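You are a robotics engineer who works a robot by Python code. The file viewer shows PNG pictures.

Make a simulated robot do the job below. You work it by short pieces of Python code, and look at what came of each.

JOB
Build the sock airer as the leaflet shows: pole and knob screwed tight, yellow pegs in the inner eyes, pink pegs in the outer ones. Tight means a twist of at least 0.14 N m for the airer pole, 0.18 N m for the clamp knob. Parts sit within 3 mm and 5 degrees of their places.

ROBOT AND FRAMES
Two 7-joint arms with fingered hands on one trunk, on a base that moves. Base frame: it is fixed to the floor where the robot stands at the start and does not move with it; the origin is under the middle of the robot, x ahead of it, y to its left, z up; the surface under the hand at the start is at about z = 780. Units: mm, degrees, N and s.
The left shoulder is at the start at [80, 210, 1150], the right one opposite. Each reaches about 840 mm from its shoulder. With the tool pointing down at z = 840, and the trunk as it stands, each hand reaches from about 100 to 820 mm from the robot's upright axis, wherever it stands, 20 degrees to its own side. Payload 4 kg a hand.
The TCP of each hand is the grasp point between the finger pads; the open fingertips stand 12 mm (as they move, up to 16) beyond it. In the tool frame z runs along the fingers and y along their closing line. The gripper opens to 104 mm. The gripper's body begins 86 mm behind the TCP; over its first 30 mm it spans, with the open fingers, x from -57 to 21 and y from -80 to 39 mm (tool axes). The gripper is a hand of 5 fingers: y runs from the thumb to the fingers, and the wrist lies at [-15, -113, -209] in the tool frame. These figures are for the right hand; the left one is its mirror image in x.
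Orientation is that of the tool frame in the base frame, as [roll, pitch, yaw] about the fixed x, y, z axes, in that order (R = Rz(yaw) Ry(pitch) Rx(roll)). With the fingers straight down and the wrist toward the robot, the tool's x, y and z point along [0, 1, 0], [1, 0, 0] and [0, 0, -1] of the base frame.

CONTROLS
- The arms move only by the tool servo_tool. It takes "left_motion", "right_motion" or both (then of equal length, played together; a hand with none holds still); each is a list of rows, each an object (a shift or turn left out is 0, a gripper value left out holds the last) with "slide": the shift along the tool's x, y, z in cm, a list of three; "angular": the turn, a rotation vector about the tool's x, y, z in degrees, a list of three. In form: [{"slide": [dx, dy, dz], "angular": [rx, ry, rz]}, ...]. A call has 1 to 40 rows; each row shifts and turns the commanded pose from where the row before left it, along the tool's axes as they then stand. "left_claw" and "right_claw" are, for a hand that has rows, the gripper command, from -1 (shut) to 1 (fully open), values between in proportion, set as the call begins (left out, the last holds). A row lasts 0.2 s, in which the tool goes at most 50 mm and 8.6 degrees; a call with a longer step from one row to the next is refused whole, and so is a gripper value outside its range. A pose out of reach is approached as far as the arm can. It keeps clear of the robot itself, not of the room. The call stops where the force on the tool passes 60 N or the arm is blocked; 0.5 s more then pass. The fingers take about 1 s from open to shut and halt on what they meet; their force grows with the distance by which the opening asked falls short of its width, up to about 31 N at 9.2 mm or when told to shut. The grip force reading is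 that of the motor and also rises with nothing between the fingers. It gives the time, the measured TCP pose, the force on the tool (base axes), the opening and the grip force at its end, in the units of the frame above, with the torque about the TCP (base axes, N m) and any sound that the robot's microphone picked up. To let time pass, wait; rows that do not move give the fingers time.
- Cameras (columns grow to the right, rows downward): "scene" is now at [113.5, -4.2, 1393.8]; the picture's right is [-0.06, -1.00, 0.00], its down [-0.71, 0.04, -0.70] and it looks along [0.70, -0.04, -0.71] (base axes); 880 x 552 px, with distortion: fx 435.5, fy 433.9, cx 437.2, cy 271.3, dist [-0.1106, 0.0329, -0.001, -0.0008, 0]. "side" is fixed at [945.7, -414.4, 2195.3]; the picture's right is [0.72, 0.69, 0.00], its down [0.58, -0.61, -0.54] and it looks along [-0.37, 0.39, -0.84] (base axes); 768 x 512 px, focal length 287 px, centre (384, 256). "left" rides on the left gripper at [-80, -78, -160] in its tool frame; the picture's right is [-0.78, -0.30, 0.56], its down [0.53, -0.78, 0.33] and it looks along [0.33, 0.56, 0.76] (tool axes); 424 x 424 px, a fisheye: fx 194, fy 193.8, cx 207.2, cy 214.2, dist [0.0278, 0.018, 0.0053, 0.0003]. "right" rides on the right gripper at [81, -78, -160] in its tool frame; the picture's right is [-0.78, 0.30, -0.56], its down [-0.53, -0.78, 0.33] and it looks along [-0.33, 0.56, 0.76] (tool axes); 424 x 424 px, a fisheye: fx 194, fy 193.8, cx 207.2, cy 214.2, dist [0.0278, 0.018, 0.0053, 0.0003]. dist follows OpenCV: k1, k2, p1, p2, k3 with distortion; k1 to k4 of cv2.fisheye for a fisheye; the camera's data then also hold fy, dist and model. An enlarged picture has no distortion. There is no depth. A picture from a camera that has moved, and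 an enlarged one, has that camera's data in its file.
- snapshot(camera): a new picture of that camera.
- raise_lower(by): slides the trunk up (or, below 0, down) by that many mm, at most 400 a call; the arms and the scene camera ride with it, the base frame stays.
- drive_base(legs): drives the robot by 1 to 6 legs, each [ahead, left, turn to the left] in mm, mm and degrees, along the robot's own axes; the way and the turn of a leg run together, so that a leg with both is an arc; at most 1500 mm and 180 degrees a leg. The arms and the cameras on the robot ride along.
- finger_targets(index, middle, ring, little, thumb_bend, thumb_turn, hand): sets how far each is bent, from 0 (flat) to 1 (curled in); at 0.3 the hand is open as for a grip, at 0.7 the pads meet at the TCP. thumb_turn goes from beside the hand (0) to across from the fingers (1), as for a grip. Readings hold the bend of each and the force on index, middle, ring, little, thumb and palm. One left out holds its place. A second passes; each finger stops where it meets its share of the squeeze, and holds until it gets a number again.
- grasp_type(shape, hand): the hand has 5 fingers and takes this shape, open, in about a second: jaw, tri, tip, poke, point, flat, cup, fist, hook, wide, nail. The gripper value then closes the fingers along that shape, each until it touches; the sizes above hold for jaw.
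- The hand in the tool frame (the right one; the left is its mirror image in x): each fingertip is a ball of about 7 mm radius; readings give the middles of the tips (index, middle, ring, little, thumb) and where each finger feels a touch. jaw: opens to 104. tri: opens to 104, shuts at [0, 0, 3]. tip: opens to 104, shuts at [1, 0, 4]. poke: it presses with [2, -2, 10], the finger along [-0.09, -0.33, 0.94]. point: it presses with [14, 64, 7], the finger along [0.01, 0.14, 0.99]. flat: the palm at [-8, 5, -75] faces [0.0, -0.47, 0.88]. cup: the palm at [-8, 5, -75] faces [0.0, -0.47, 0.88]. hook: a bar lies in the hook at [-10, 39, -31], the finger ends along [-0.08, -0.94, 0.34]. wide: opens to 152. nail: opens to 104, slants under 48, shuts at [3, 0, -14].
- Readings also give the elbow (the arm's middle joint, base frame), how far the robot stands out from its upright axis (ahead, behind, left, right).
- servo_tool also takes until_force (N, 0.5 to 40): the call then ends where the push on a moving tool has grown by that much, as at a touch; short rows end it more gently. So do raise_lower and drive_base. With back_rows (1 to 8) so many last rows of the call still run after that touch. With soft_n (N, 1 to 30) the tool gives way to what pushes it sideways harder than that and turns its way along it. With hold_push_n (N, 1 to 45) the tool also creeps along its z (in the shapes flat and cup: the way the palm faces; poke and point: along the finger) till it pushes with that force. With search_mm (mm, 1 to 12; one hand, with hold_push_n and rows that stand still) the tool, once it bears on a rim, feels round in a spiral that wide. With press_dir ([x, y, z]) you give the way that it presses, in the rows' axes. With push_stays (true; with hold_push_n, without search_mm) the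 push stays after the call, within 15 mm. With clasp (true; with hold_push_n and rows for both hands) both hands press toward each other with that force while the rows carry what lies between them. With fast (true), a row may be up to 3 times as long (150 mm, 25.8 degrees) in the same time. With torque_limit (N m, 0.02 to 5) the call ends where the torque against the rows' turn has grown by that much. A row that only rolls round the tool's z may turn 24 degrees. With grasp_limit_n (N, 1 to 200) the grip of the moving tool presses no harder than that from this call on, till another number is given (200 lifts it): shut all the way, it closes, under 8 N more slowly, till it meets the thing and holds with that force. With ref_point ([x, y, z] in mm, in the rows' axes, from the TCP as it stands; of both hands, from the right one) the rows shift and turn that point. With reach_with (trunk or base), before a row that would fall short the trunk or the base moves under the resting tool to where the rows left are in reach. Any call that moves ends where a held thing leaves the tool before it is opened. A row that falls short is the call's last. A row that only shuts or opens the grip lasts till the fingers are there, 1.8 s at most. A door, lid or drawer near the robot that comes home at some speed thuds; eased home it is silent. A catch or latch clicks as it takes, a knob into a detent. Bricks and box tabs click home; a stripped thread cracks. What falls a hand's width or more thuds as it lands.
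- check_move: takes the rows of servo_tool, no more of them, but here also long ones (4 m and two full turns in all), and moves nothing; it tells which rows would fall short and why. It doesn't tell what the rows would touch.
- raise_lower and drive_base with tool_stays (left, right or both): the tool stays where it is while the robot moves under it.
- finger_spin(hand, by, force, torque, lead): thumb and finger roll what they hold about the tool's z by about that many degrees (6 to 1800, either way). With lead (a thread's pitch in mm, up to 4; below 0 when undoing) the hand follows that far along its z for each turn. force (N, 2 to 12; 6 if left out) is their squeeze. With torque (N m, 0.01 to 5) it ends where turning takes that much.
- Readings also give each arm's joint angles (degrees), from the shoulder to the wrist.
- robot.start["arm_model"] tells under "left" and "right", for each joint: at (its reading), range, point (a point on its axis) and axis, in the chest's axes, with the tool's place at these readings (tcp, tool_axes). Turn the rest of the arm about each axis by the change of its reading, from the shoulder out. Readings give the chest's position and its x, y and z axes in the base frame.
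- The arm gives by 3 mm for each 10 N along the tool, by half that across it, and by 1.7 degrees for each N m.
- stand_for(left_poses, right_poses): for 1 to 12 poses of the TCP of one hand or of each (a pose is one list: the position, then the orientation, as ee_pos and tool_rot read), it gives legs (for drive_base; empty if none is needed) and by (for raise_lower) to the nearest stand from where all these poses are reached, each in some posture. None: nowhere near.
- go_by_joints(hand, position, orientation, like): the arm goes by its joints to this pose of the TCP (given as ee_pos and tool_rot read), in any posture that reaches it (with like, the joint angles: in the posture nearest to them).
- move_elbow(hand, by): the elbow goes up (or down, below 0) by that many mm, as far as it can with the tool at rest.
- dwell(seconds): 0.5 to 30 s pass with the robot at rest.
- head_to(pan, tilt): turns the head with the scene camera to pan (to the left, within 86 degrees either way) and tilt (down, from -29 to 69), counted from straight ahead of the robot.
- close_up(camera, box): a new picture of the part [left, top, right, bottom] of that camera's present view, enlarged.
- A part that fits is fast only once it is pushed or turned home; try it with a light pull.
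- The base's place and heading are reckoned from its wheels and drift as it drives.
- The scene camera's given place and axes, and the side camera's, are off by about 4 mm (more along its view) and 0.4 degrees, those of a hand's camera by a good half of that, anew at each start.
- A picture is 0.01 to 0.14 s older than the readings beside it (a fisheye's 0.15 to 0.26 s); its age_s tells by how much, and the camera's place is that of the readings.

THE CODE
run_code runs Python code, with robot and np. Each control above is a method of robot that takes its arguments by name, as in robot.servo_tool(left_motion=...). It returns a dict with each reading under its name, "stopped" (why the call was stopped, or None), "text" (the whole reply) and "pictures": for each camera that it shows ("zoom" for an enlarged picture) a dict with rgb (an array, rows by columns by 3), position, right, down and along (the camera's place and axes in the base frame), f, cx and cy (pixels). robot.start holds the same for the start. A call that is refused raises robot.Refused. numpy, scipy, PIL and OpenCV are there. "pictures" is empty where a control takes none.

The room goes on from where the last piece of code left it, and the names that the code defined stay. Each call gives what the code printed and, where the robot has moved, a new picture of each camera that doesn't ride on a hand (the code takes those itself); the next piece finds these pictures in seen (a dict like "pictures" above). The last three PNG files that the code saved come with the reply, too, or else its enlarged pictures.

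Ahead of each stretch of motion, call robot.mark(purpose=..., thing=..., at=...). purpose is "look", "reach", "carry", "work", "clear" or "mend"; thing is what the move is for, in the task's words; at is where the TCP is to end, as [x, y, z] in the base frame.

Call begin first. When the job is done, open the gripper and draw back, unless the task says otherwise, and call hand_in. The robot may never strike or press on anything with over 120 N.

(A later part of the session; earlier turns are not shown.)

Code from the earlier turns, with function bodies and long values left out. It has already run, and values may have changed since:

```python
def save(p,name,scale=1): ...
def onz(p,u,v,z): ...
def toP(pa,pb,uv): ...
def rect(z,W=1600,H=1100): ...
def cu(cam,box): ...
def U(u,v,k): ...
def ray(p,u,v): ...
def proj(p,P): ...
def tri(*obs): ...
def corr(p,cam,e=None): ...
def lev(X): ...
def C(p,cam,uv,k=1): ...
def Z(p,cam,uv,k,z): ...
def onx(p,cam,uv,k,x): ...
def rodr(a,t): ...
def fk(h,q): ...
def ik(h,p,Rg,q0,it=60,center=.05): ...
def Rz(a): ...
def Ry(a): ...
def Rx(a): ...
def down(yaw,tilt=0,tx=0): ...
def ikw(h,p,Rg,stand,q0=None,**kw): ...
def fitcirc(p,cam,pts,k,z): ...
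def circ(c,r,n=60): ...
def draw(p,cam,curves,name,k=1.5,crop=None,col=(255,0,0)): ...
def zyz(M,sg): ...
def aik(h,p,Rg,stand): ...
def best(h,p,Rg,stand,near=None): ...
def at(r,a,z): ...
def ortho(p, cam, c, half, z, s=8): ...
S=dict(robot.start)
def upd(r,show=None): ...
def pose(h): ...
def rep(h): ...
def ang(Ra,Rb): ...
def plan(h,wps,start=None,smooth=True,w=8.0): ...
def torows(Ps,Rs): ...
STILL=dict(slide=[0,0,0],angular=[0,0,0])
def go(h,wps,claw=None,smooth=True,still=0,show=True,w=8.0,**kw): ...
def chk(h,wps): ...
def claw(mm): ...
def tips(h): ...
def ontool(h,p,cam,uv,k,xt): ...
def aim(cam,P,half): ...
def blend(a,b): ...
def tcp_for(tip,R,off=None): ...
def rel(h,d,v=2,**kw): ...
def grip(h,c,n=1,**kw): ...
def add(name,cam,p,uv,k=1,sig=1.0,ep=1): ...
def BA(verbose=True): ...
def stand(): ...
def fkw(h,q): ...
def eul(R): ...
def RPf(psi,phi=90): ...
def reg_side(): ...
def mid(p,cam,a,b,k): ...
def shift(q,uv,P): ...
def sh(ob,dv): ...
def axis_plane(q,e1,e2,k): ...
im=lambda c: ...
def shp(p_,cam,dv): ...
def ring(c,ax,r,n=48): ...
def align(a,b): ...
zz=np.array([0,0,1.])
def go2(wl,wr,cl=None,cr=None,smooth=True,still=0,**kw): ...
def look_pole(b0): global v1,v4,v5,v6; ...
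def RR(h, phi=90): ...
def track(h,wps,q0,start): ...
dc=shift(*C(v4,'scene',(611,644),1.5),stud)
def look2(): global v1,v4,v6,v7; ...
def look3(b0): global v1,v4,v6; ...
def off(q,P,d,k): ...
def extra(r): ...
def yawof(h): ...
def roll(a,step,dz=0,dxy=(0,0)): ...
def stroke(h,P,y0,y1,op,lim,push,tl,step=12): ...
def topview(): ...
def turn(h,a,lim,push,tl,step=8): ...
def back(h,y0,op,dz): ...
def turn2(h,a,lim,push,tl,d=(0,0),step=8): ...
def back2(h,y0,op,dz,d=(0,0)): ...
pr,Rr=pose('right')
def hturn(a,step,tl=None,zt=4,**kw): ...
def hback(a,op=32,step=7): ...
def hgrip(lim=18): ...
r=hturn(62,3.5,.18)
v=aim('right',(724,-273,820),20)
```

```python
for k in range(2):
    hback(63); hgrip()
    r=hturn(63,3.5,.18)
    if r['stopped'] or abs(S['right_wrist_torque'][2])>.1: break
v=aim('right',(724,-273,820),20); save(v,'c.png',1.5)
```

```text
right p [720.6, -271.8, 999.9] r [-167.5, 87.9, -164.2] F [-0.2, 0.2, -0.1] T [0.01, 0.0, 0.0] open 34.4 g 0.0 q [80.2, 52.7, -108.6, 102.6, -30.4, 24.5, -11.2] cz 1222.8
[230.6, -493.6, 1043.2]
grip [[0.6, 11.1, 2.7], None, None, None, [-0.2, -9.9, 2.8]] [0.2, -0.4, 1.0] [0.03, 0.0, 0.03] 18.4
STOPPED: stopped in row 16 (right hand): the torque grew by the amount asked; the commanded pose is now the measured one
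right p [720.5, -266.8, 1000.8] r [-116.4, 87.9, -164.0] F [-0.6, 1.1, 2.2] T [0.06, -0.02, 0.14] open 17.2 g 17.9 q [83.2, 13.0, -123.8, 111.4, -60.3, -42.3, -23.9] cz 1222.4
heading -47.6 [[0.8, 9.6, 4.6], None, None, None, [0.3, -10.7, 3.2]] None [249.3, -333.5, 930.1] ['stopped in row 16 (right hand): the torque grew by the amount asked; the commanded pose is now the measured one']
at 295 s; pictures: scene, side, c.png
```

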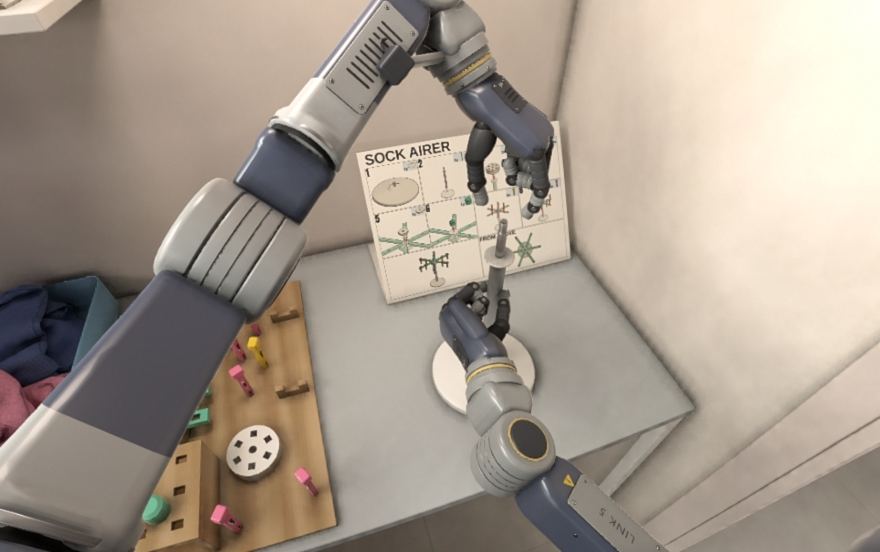

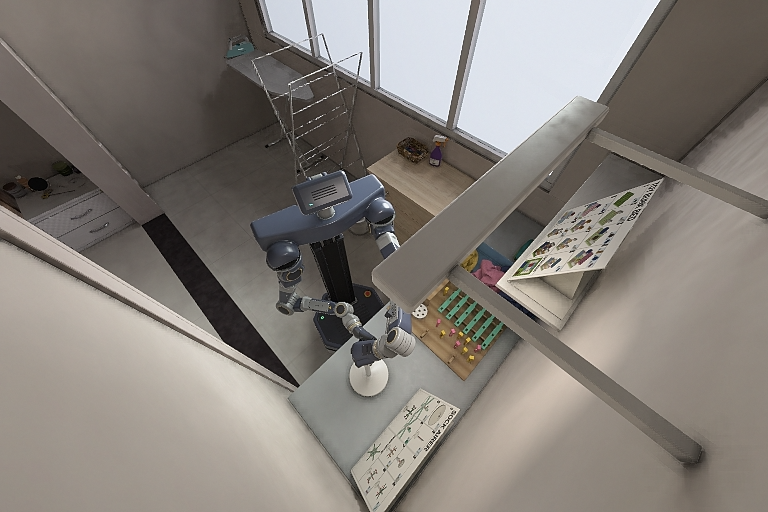

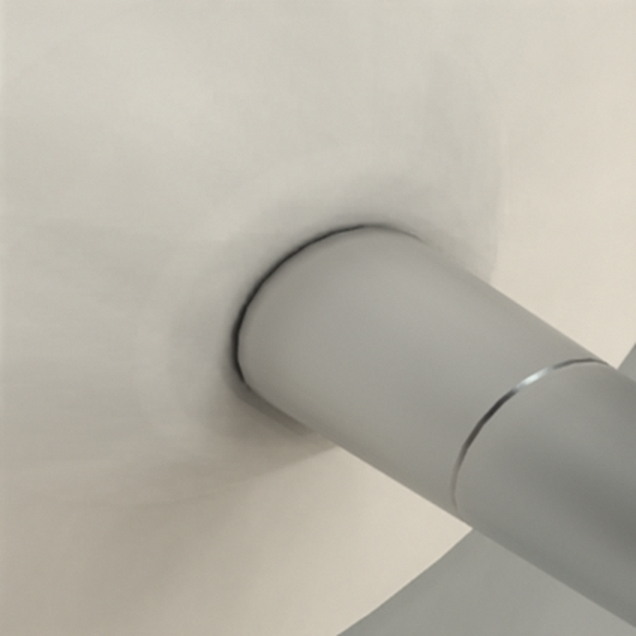

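```python
foot0=aim('scene',(724,-273,805),62)
r=hturn(10,1.2,.10)
for k in range(3):
    rr=robot.snapshot(camera='right')
print(r['text'])
```

```text
right p [720.7, -266.0, 1001.2] r [-108.3, 88.0, -166.0] F [-1.1, 4.3, -0.1] T [0.03, 0.0, 0.11] open 17.6 g 18.1 q [81.6, 0.8, -121.3, 106.0, -72.6, -48.4, -23.9] cz 1221.4
heading -57.7 [[0.6, 10.5, 4.2], None, None, None, [0.1, -9.5, 4.6]] [-1.84, 4.48, 0.04] [254.2, -269.6, 919.9] []
t: 298.3
left_ee_pos: [724.0, -269.2, 1151.9]
left_tool_rot: [179.7, 0.4, -44.9]
left_contact_force: [0.2, 0.2, 0.3]
left_mean force: [-0.33, 0.37, 0.08]
left_wrist_torque: [0.03, -0.01, 0.01]
left_opening: 40.7
left_grasp_force: 0.0
left_shape: tip
left_bend: [0.54, 0.93, 0.95, 0.96, 0.55, 1.0]
left_finger forces: [0.0, 0.0, 0.2, 0.0, 0.0, 0.0]
left_fingertips: [[0.2, 27.0, 3.8], [9.0, -2.9, -47.4], [24.5, -7.0, -55.6], [37.1, -8.0, -62.5], [0.2, -28.3, 2.5]]
left_joint angles: [-15.5, 93.2, -37.8, 27.3, 81.4, -107.4, -71.9]
left_elbow: [648.7, 10.1, 1222.5]
right_ee_pos: [720.7, -266.0, 1001.2]
right_tool_rot: [-108.3, 88.0, -166.0]
right_contact_force: [-1.1, 4.3, -0.1]
right_mean force: [-1.84, 4.48, 0.04]
right_wrist_torque: [0.03, 0.0, 0.11]
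right_opening: 17.6
right_grasp_force: 18.1
right_shape: tip
right_bend: [0.66, 1.0, 1.0, 1.0, 0.63, 1.0]
right_finger forces: [17.0, 0.0, 0.0, 0.1, 13.2, 0.0]
right_fingertips: [[0.8, 13.6, 3.4], [-8.9, -3.5, -58.2], [-25.7, -3.8, -66.7], [-38.1, -4.9, -70.1], [0.3, -15.0, 1.6]]
right_touch: [[0.6, 10.5, 4.2], -, -, -, [0.1, -9.5, 4.6]]
right_joint angles: [81.6, 0.8, -121.3, 106.0, -72.6, -48.4, -23.9]
right_elbow: [254.2, -269.6, 919.9]
right joints allow a turn about the tool's z of: [120.0, -140.0]
trunk travel left (down, up): [-596.0, 244.0]
robot x, y, heading: [252.1, -26.7, -14.8]
stands out: [648.0, 270.0, 290.0, 295.0]
chest position: [252.2, -31.2, 1221.4]
chest axes: [[0.9663, -0.2576, -0.001], [0.2576, 0.9663, -0.0002], [0.001, 0.0, 1.0]]
head pan, tilt: [-3.4, 45.5]
at 298 s; pictures: scene, side, 491_zoom.png
```

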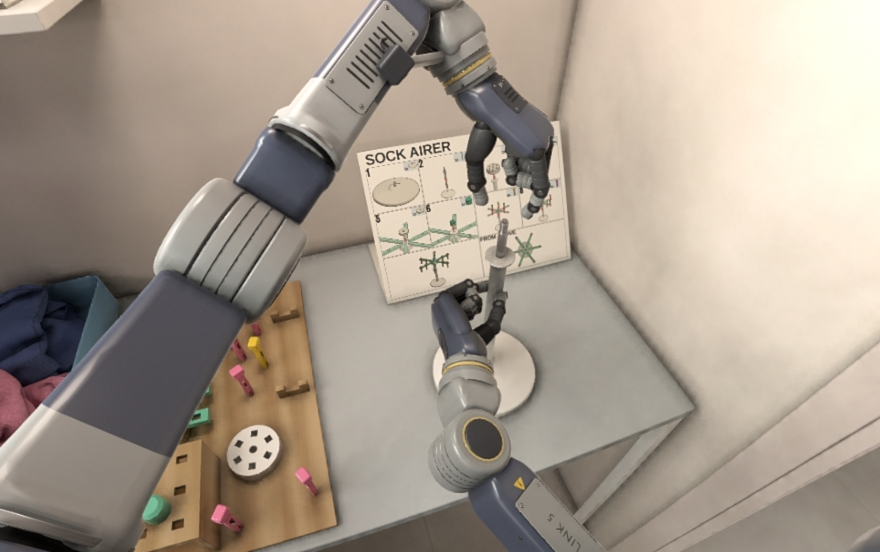

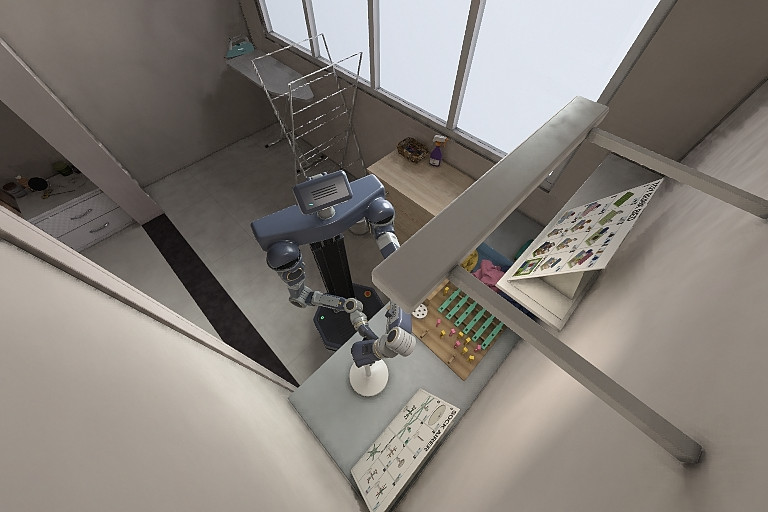

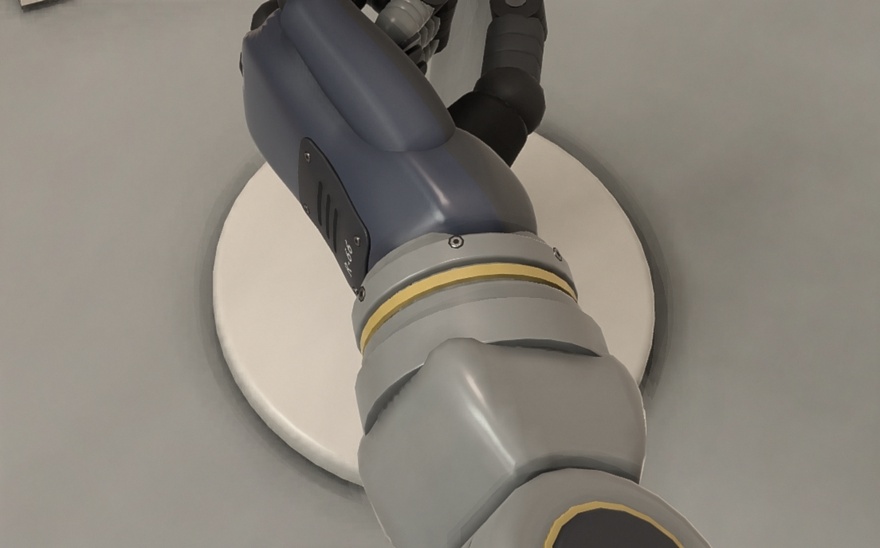

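```python
def fview():
    return aim('left',(724,-272,805),45), aim('scene',(724,-272,1069),20), aim('side',(724,-272,805),24)
A0=fview()
r=upd(robot.servo_tool(right_motion=[STILL],right_claw=-1,grasp_limit_n=30)); rep('right'); print(S['right_finger forces'])
pr,Rr=pose('right'); d=Rr.T@np.array([-.5,1.3,0])/10
rows=[dict(slide=[float(x)/3 for x in d],angular=[a,0,0]) for a in (1,2,2)]+[dict(slide=[0,0,0],angular=[2,0,0])]*4
r=upd(robot.servo_tool(right_motion=rows,ref_point=[0,0,4],torque_limit=.17)); rep('right'); print(S['right_finger forces'],r.get('right_touch'),[l for l in r['text'].split('\n') if 'sound' in l])
A1=fview()
from PIL import Image
def pair(a,b,name,k=1,gain=1):
    x=np.concatenate([a['rgb'],b['rgb']],1).astype(float)
    if gain!=1:
        m=np.median(x); x=(x-m)*gain+128
    im=Image.fromarray(np.clip(x,0,255).astype('uint8')); im=im.resize((int(im.width*k),int(im.height*k))); im.save(name)
pair(A0[0],A1[0],'a.png',1.6,3); pair(A0[1],A1[1],'b.png',.8,2)
```

```text
right p [720.6, -265.6, 1001.4] r [-108.3, 88.0, -166.0] F [-2.7, 3.9, 0.1] T [0.03, 0.0, 0.12] open 14.0 g 30.2 q [81.6, 0.8, -121.3, 106.1, -72.6, -48.4, -23.9] cz 1221.5
[26.9, 0.0, 0.0, 0.0, 23.4, 0.0]
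STOPPED: stopped in row 6 (right hand): the held thing left the tool; the commanded pose is now the measured one
right p [718.8, -259.9, 1001.3] r [-106.1, 87.7, -170.2] F [-3.1, 5.4, -0.8] T [0.03, 0.02, 0.02] open 0.1 g 0.1 q [82.1, -7.8, -120.1, 101.6, -81.8, -51.0, -22.8] cz 1221.4
[6.0, 0.0, 0.0, 0.0, 0.1, 0.0] [[4.2, 5.5, 10.1], None, None, None, None] []
at 300 s; pictures: scene, side, a.png, b.png
```

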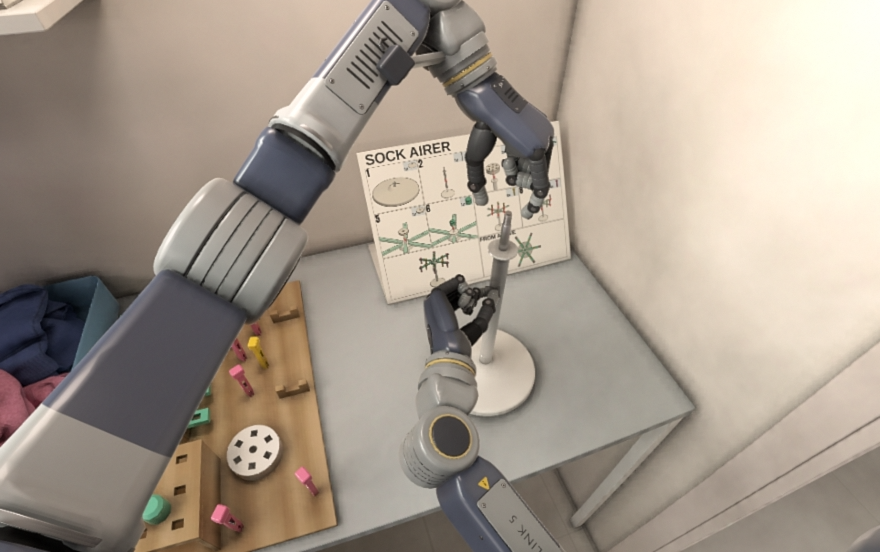

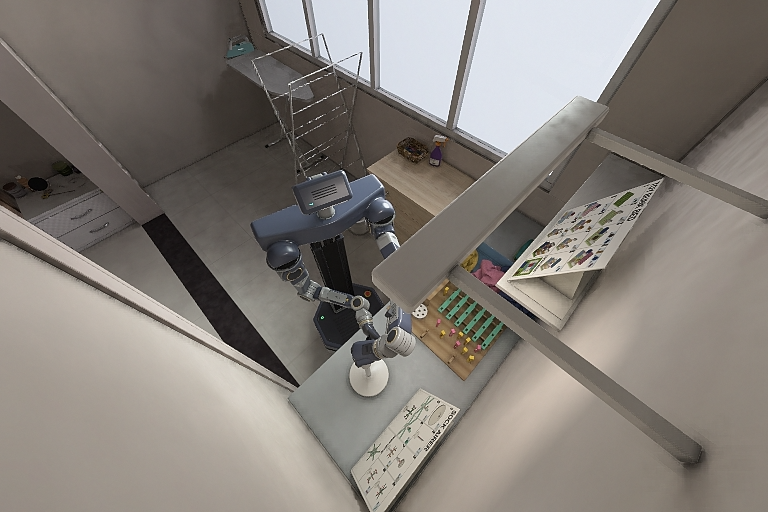

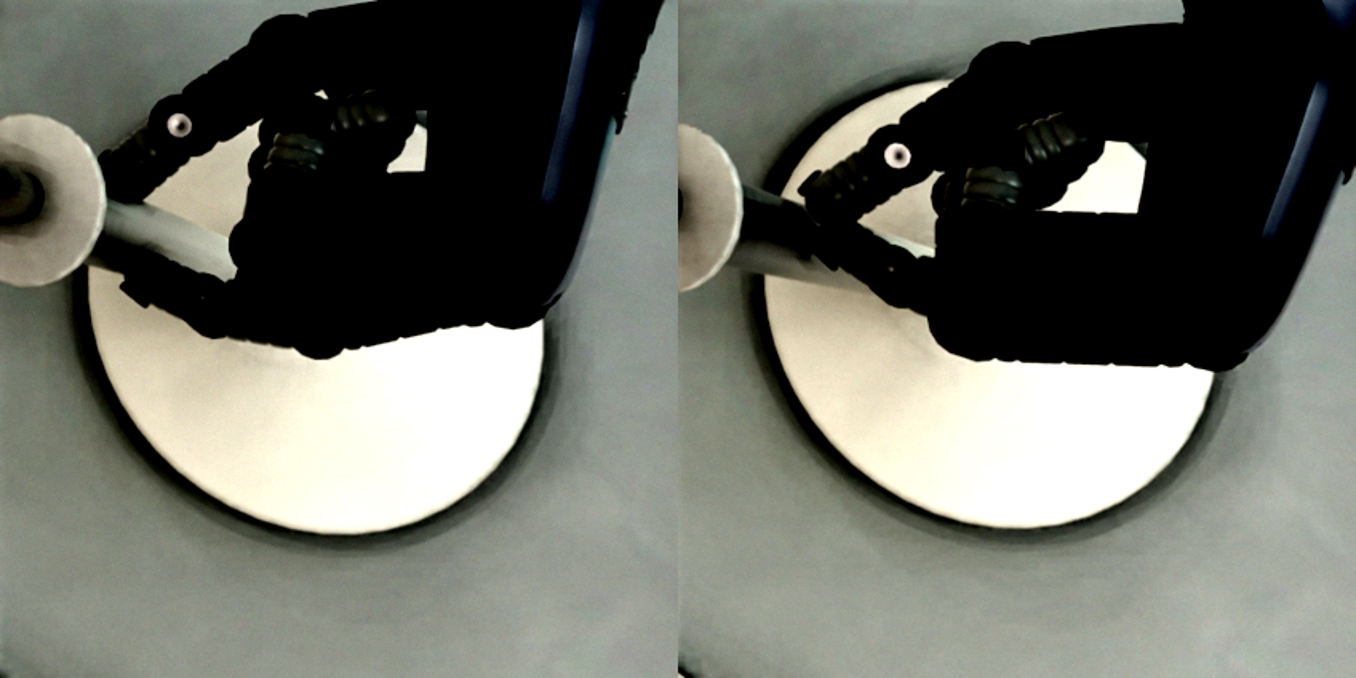

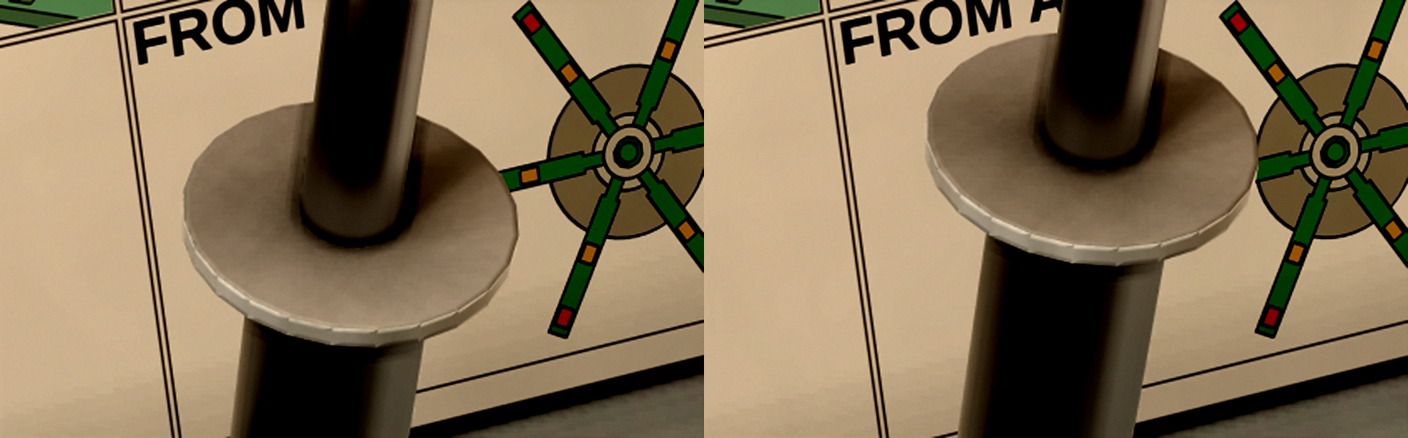

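```python
robot.mark(purpose='mend',thing='airer pole',at=[690,-205,1000])
pr,Rr=pose('right')
go('right',[(pr-Rr[:,2]*18,None,2.5),(pr-Rr[:,2]*50,None,12)],claw=claw(2))
topview()
st=stand(); print(st)
pr,Rr=pose('right')
for tgt,Rt in [((470,-250,900),down(30)),((480,-200,920),down(0)),((480,-280,930),down(10,30))]:
    print(tgt,best('right',np.array(tgt,float),Rt,st))
    for q,e,m,E in track('right',[(pr-Rr[:,2]*60,None,40),(tgt,Rt,40)],S['right_joint angles'],(pr,Rr))[::3]: print('  ',np.round(q),np.round(e,1),round(m),E.round())
```

```text
right p [699.0, -216.9, 1002.0] r [-103.3, 87.9, -167.4] F [-0.6, 0.4, -0.5] T [0.0, -0.02, -0.03] open 0.1 g 30.4 q [75.6, -9.2, -122.4, 100.6, -86.6, -59.1, -20.5] cz 1220.9
(252.7, -31.4, -14.8, 1220.9)
(470, -250, 900) (-50, None, None)
   [  67.  -13. -110.  101.  -89.  -55.  -21.] 0.0 37 [ 248. -198.  925.]
   [  55.  -23. -101.   99. -100.  -55.  -18.] 0.0 43 [ 217. -153.  943.]
   [ 40. -28. -86. 115. -80. -58. -28.] 0.0 32 [ 177. -151.  955.]
   [ 30. -29. -70. 132. -51. -67. -38.] 0.0 15 [ 153. -160.  961.]
   [ 27. -28. -44. 143. -13. -79. -48.] 0.0 4 [ 149. -163.  962.]
   [ 29. -23. -12. 141.  27. -98. -55.] 0.0 6 [ 174. -163.  951.]
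(480, -200, 920) (-50, None, None)
   [  67.  -13. -110.  101.  -89.  -55.  -21.] 0.0 37 [ 248. -198.  925.]
   [  56.  -24. -101.   99. -101.  -55.  -17.] 0.0 42 [ 218. -150.  943.]
   [ 47. -32. -93. 109. -92. -61. -16.] 0.0 34 [ 184. -126.  963.]
   [ 40. -36. -86. 122. -76. -67. -15.] 0.0 25 [ 158. -122.  977.]
   [ 32. -36. -73. 136. -55. -74. -13.] 0.0 11 [ 137. -134.  981.]
   [ 22. -38. -46. 146. -23. -77. -12.] 0.0 1 [ 109. -147.  993.]
(480, -280, 930) (np.float64(12.175816809437592), array([ -41.1,  -17.7,   71.7,  127.7,   65.9, -102.8,  -16. ]), array([ 179.3, -280.5,  935.6]))
   [  67.  -13. -110.  101.  -89.  -55.  -21.] 0.0 37 [ 248. -198.  925.]
   [  56.  -24. -101.   99. -101.  -55.  -18.] 0.0 42 [ 218. -151.  943.]
   [ 48. -31. -92. 113. -85. -56. -25.] 0.0 34 [ 187. -125.  963.]
   [ 49. -34. -86. 128. -60. -64. -36.] 0.0 19 [ 181. -111.  973.]
   [ 58. -31. -80. 139. -30. -81. -43.] 0.0 8 [ 211. -109.  964.]
   [  73.  -18.  -65.  142.   10. -103.  -37.] 0.0 5 [ 254. -157.  936.]
   [  64.   -6.  -30.  133.   45. -115.  -28.] 4.0 0 [ 256. -208.  923.]
at 304 s; pictures: scene, side, a.png, b.png
```

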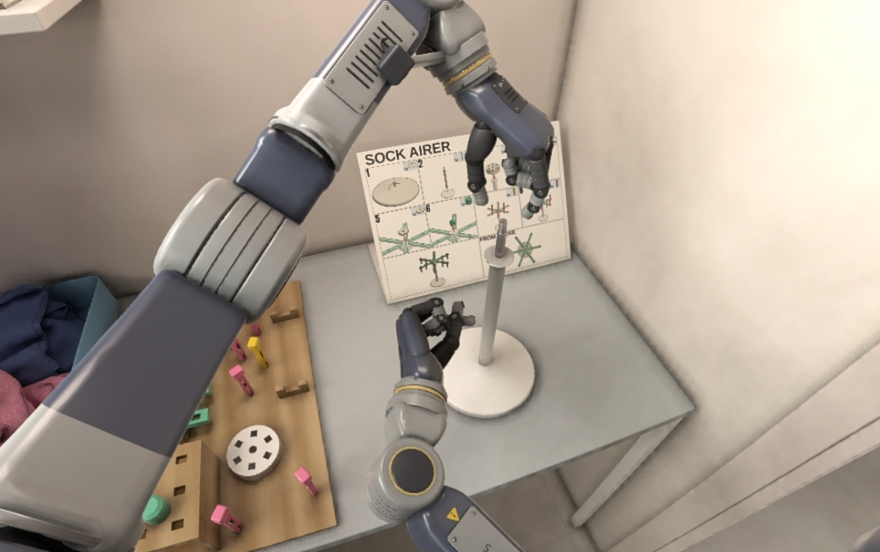

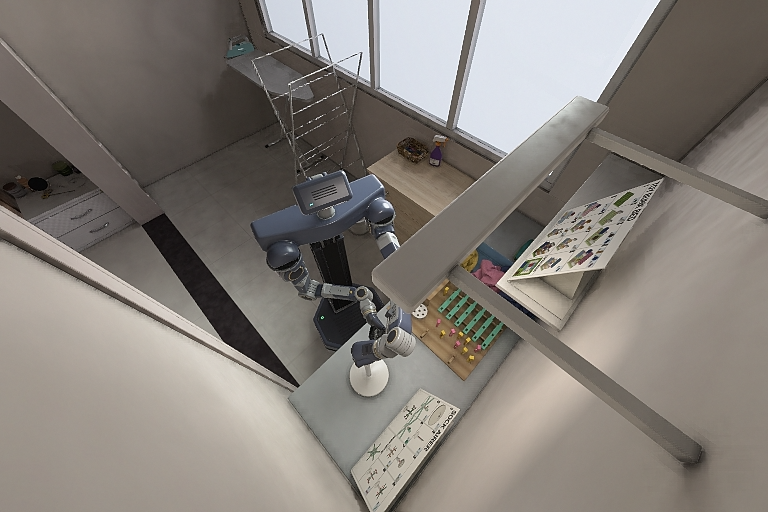

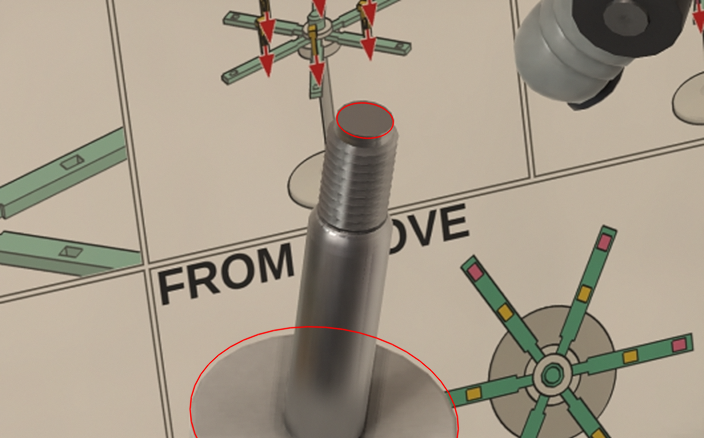

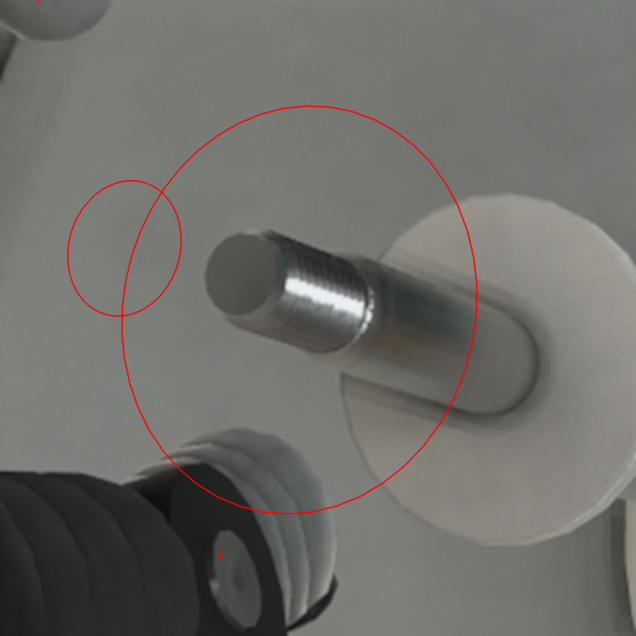

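```python
robot.mark(purpose='reach',thing='airer pole',at=[725,-271,1071])
r=upd(robot.grasp_type(shape='tri',hand='left')); print(S['left_fingertips'],S['left_opening'])
go('left',[((725,-271.5,1120),down(-105),15),((725,-271.5,1078),down(-100),12)],claw=claw(62),still=1)
print(S['left_fingertips'],S['left_opening'])
pl,Rl=pose('left')
v=aim('right',(724,-271,1068),50); draw(v,'right',[ring(np.array([724.5,-271.8,1069]),zz,20)]+[t for t in tips('left')[[0,1,4]]],'a.png',1.6)
v=aim('left',(724,-271,1068),55); draw(v,'left',[ring(np.array([pl[0],pl[1],1069]),zz,20)]+[t for t in tips('left')[[0,1,4]]],'b.png',1.6)
v=aim('scene',(724,-271,1075),45); draw(shp(v,'scene',dc),'none',[ring(np.array([724.5,-271.8,1069]),zz,20)]+[t for t in tips('left')[[0,1,4]]],'c.png',1)
```

```text
[[-8.7, 58.3, 2.9], [8.4, 54.4, 4.2], [24.5, -7.0, -55.6], [37.1, -8.0, -62.5], [0.1, -59.2, 1.9]] 95.4
left p [723.1, -270.9, 1078.5] r [-179.9, 0.1, -9.9] F [-0.6, 1.1, 0.6] T [0.01, 0.01, 0.0] open 61.0 g 0.0 q [-4.7, 73.7, -41.2, 62.4, 68.8, -89.8, -31.6] cz 1220.4
[[-8.3, 38.2, 5.0], [8.7, 37.8, 3.9], [24.5, -7.0, -55.6], [36.6, -7.9, -61.8], [0.2, -38.9, 2.9]] 61.0
at 308 s; pictures: scene, side, a.png, b.png, c.png
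```

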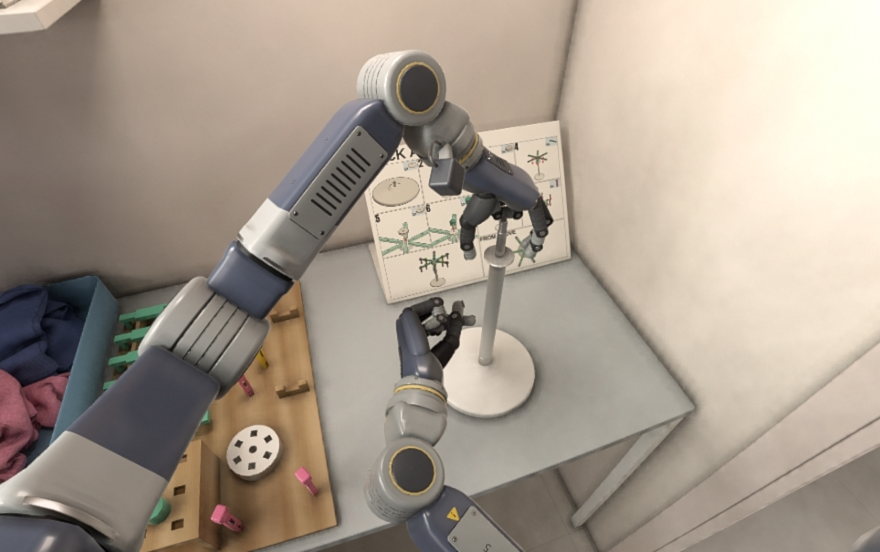

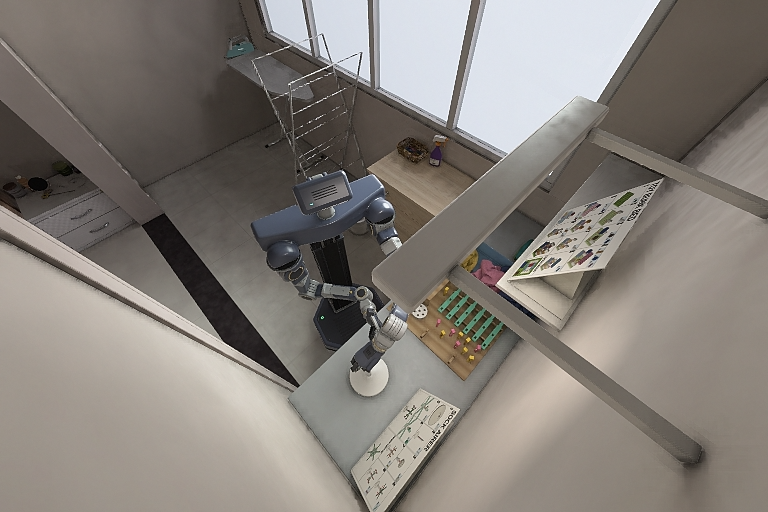

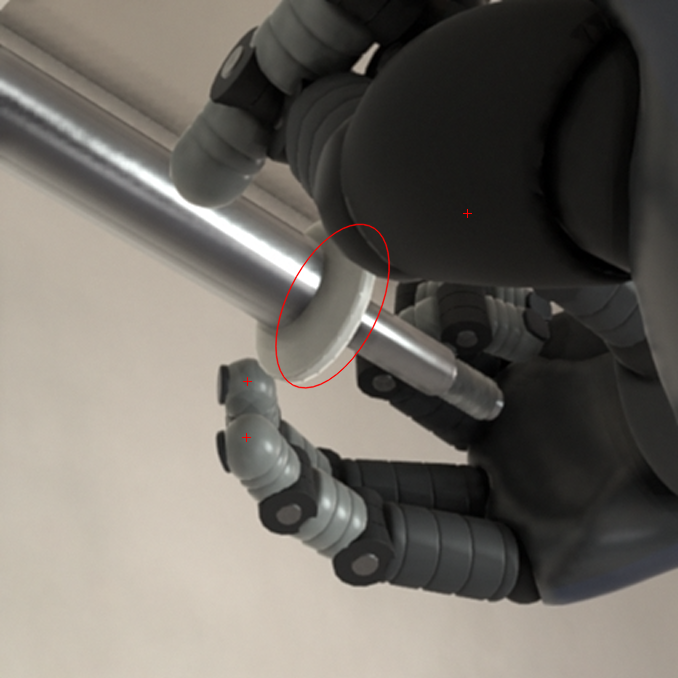

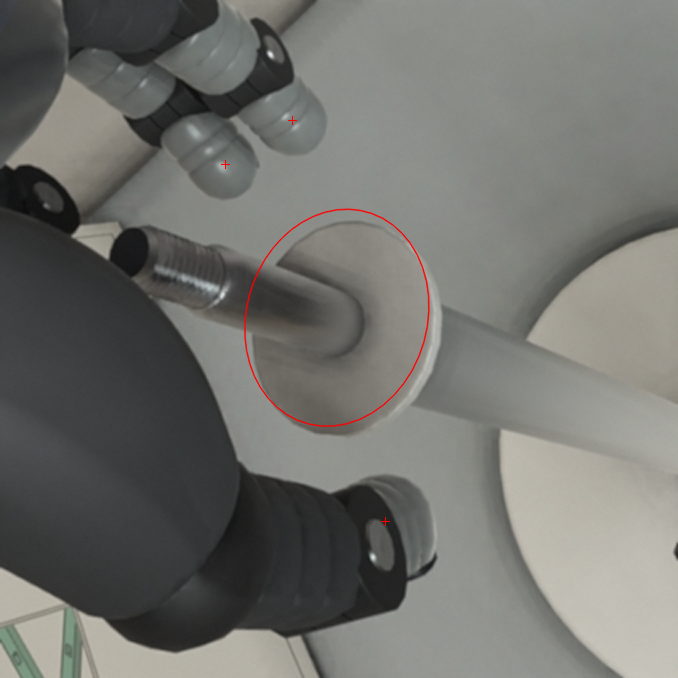

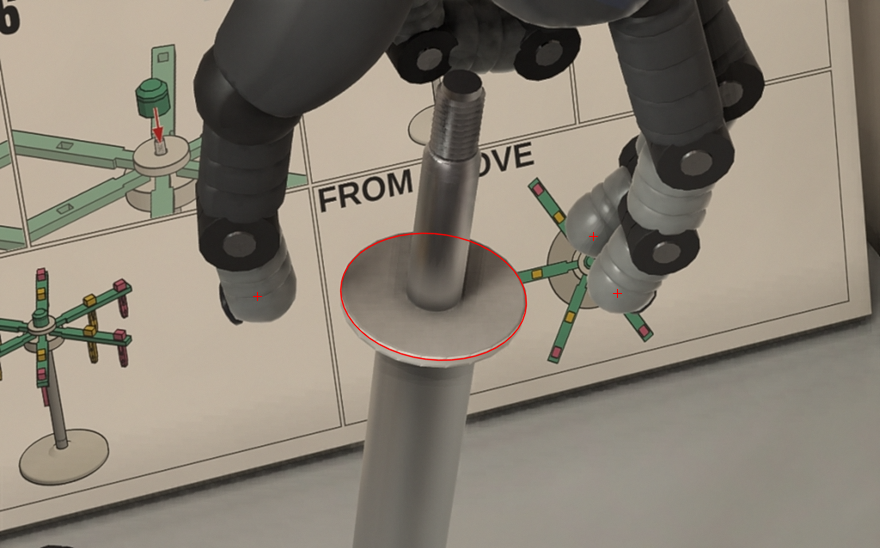

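```python
go('left',[((724.3,-271.3,1068.5),None,4)],claw=claw(54),still=1)
r=grip('left',-1,1,grasp_limit_n=22); r=upd(robot.servo_tool(left_motion=[STILL]*2)); rep('left'); print(r.get('left_touch'),S['left_finger forces'],r.get('left_mean force'))
v=aim('right',(724,-271,1068),40); save(v,'a.png',1.6)
c0=aim('scene',(724,-271,1069),25); save(c0,'c.png',1)
```

```text
left p [724.5, -270.5, 1067.8] r [180.0, 0.1, -10.0] F [0.7, -0.7, 0.1] T [0.01, -0.02, -0.02] open 53.3 g 0.0 q [-4.6, 72.5, -41.5, 62.6, 68.4, -89.1, -32.2] cz 1220.4
left p [724.6, -270.4, 1067.3] r [-179.9, 0.1, -10.0] F [0.0, -0.1, -0.1] T [0.0, -0.04, 0.0] open 30.8 g 21.9 q [-4.6, 72.5, -41.5, 62.6, 68.4, -89.1, -32.2] cz 1220.4
left p [724.6, -270.5, 1067.4] r [-179.9, 0.1, -10.0] F [0.2, 1.5, -0.7] T [0.03, -0.02, 0.01] open 30.5 g 22.5 q [-4.6, 72.5, -41.5, 62.6, 68.4, -89.1, -32.2] cz 1220.4
[[-7.3, 17.8, 4.1], [7.6, 19.3, 4.4], None, None, [0.1, -20.4, 2.6]] [10.1, 10.1, 0.0, 0.1, 20.4, 0.0] [-0.21, 0.03, 0.05]
at 312 s; pictures: scene, side, a.png, c.png
```

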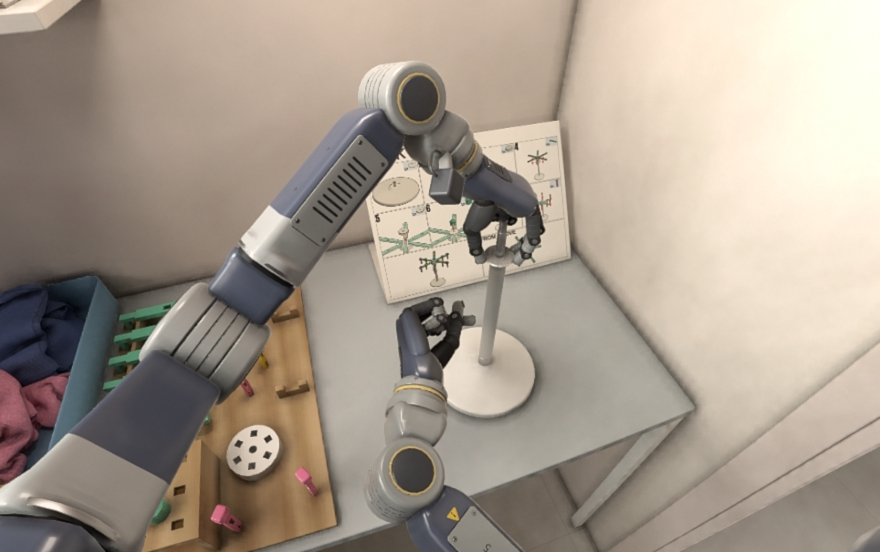

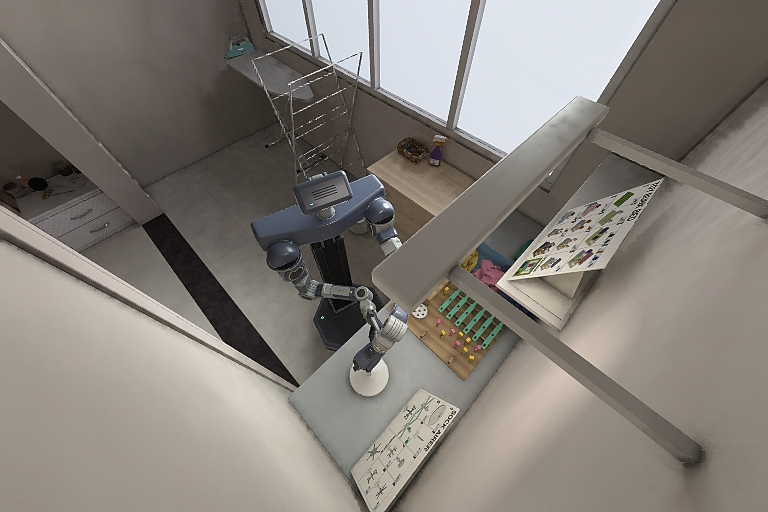

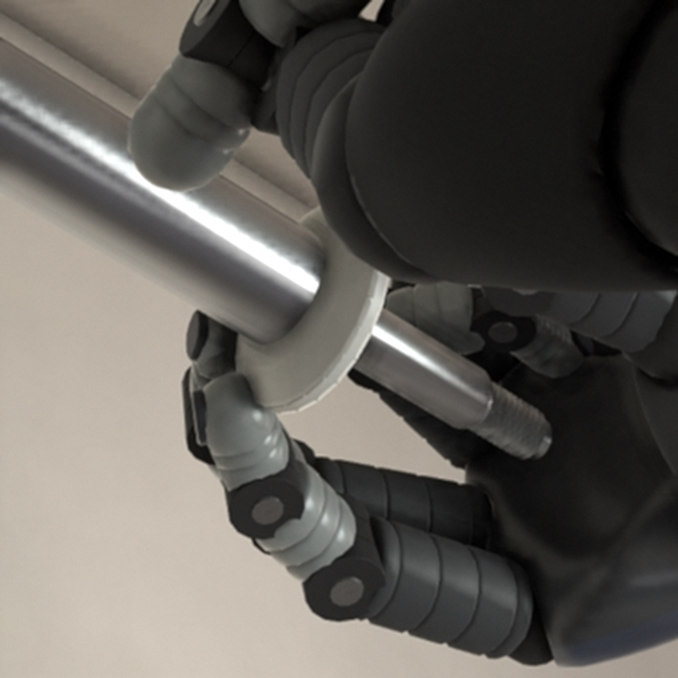

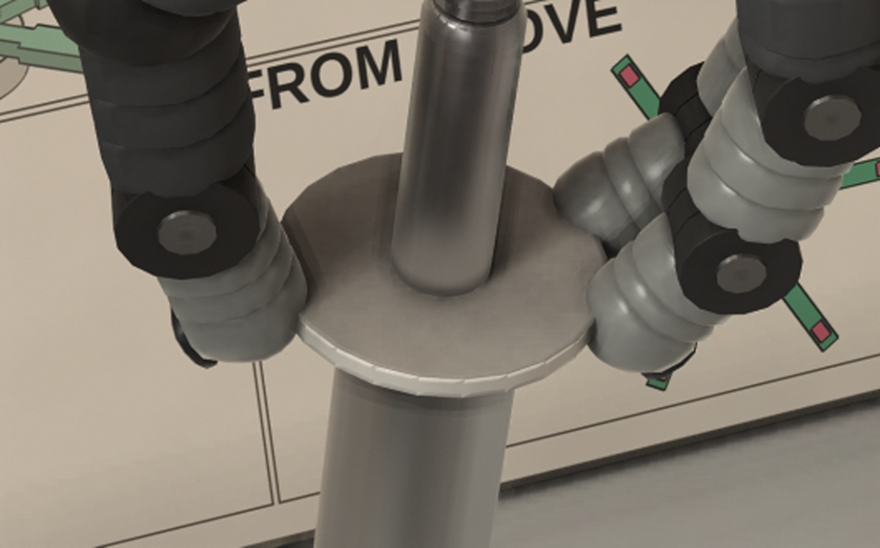

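```python
robot.mark(purpose='work',thing='airer pole',at=[724.5,-270.5,1067.5])
r=upd(robot.servo_tool(left_motion=roll(22,1.5),torque_limit=.22)); rep('left'); print(r.get('left_touch'),S['left_finger forces'],[l for l in r['text'].split('\n') if 'sound' in l])
c1=aim('scene',(724,-271,1069),25); pair(c0,c1,'c.png',.8)
```

```text
STOPPED: stopped in row 9 (left hand): the torque grew by the amount asked; the commanded pose is now the measured one
left p [725.0, -271.0, 1067.4] r [-180.0, 0.3, -20.0] F [-1.9, 1.0, -0.5] T [0.0, -0.05, 0.22] open 30.0 g 22.2 q [-6.5, 74.7, -40.3, 55.5, 72.8, -92.1, -44.2] cz 1220.4
[[-7.3, 18.1, 3.9], [7.3, 18.0, 2.9], None, None, [-1.3, -20.2, 2.3]] [9.9, 11.7, 0.0, 0.0, 21.0, 0.0] []
at 315 s; pictures: scene, side, c.png
```

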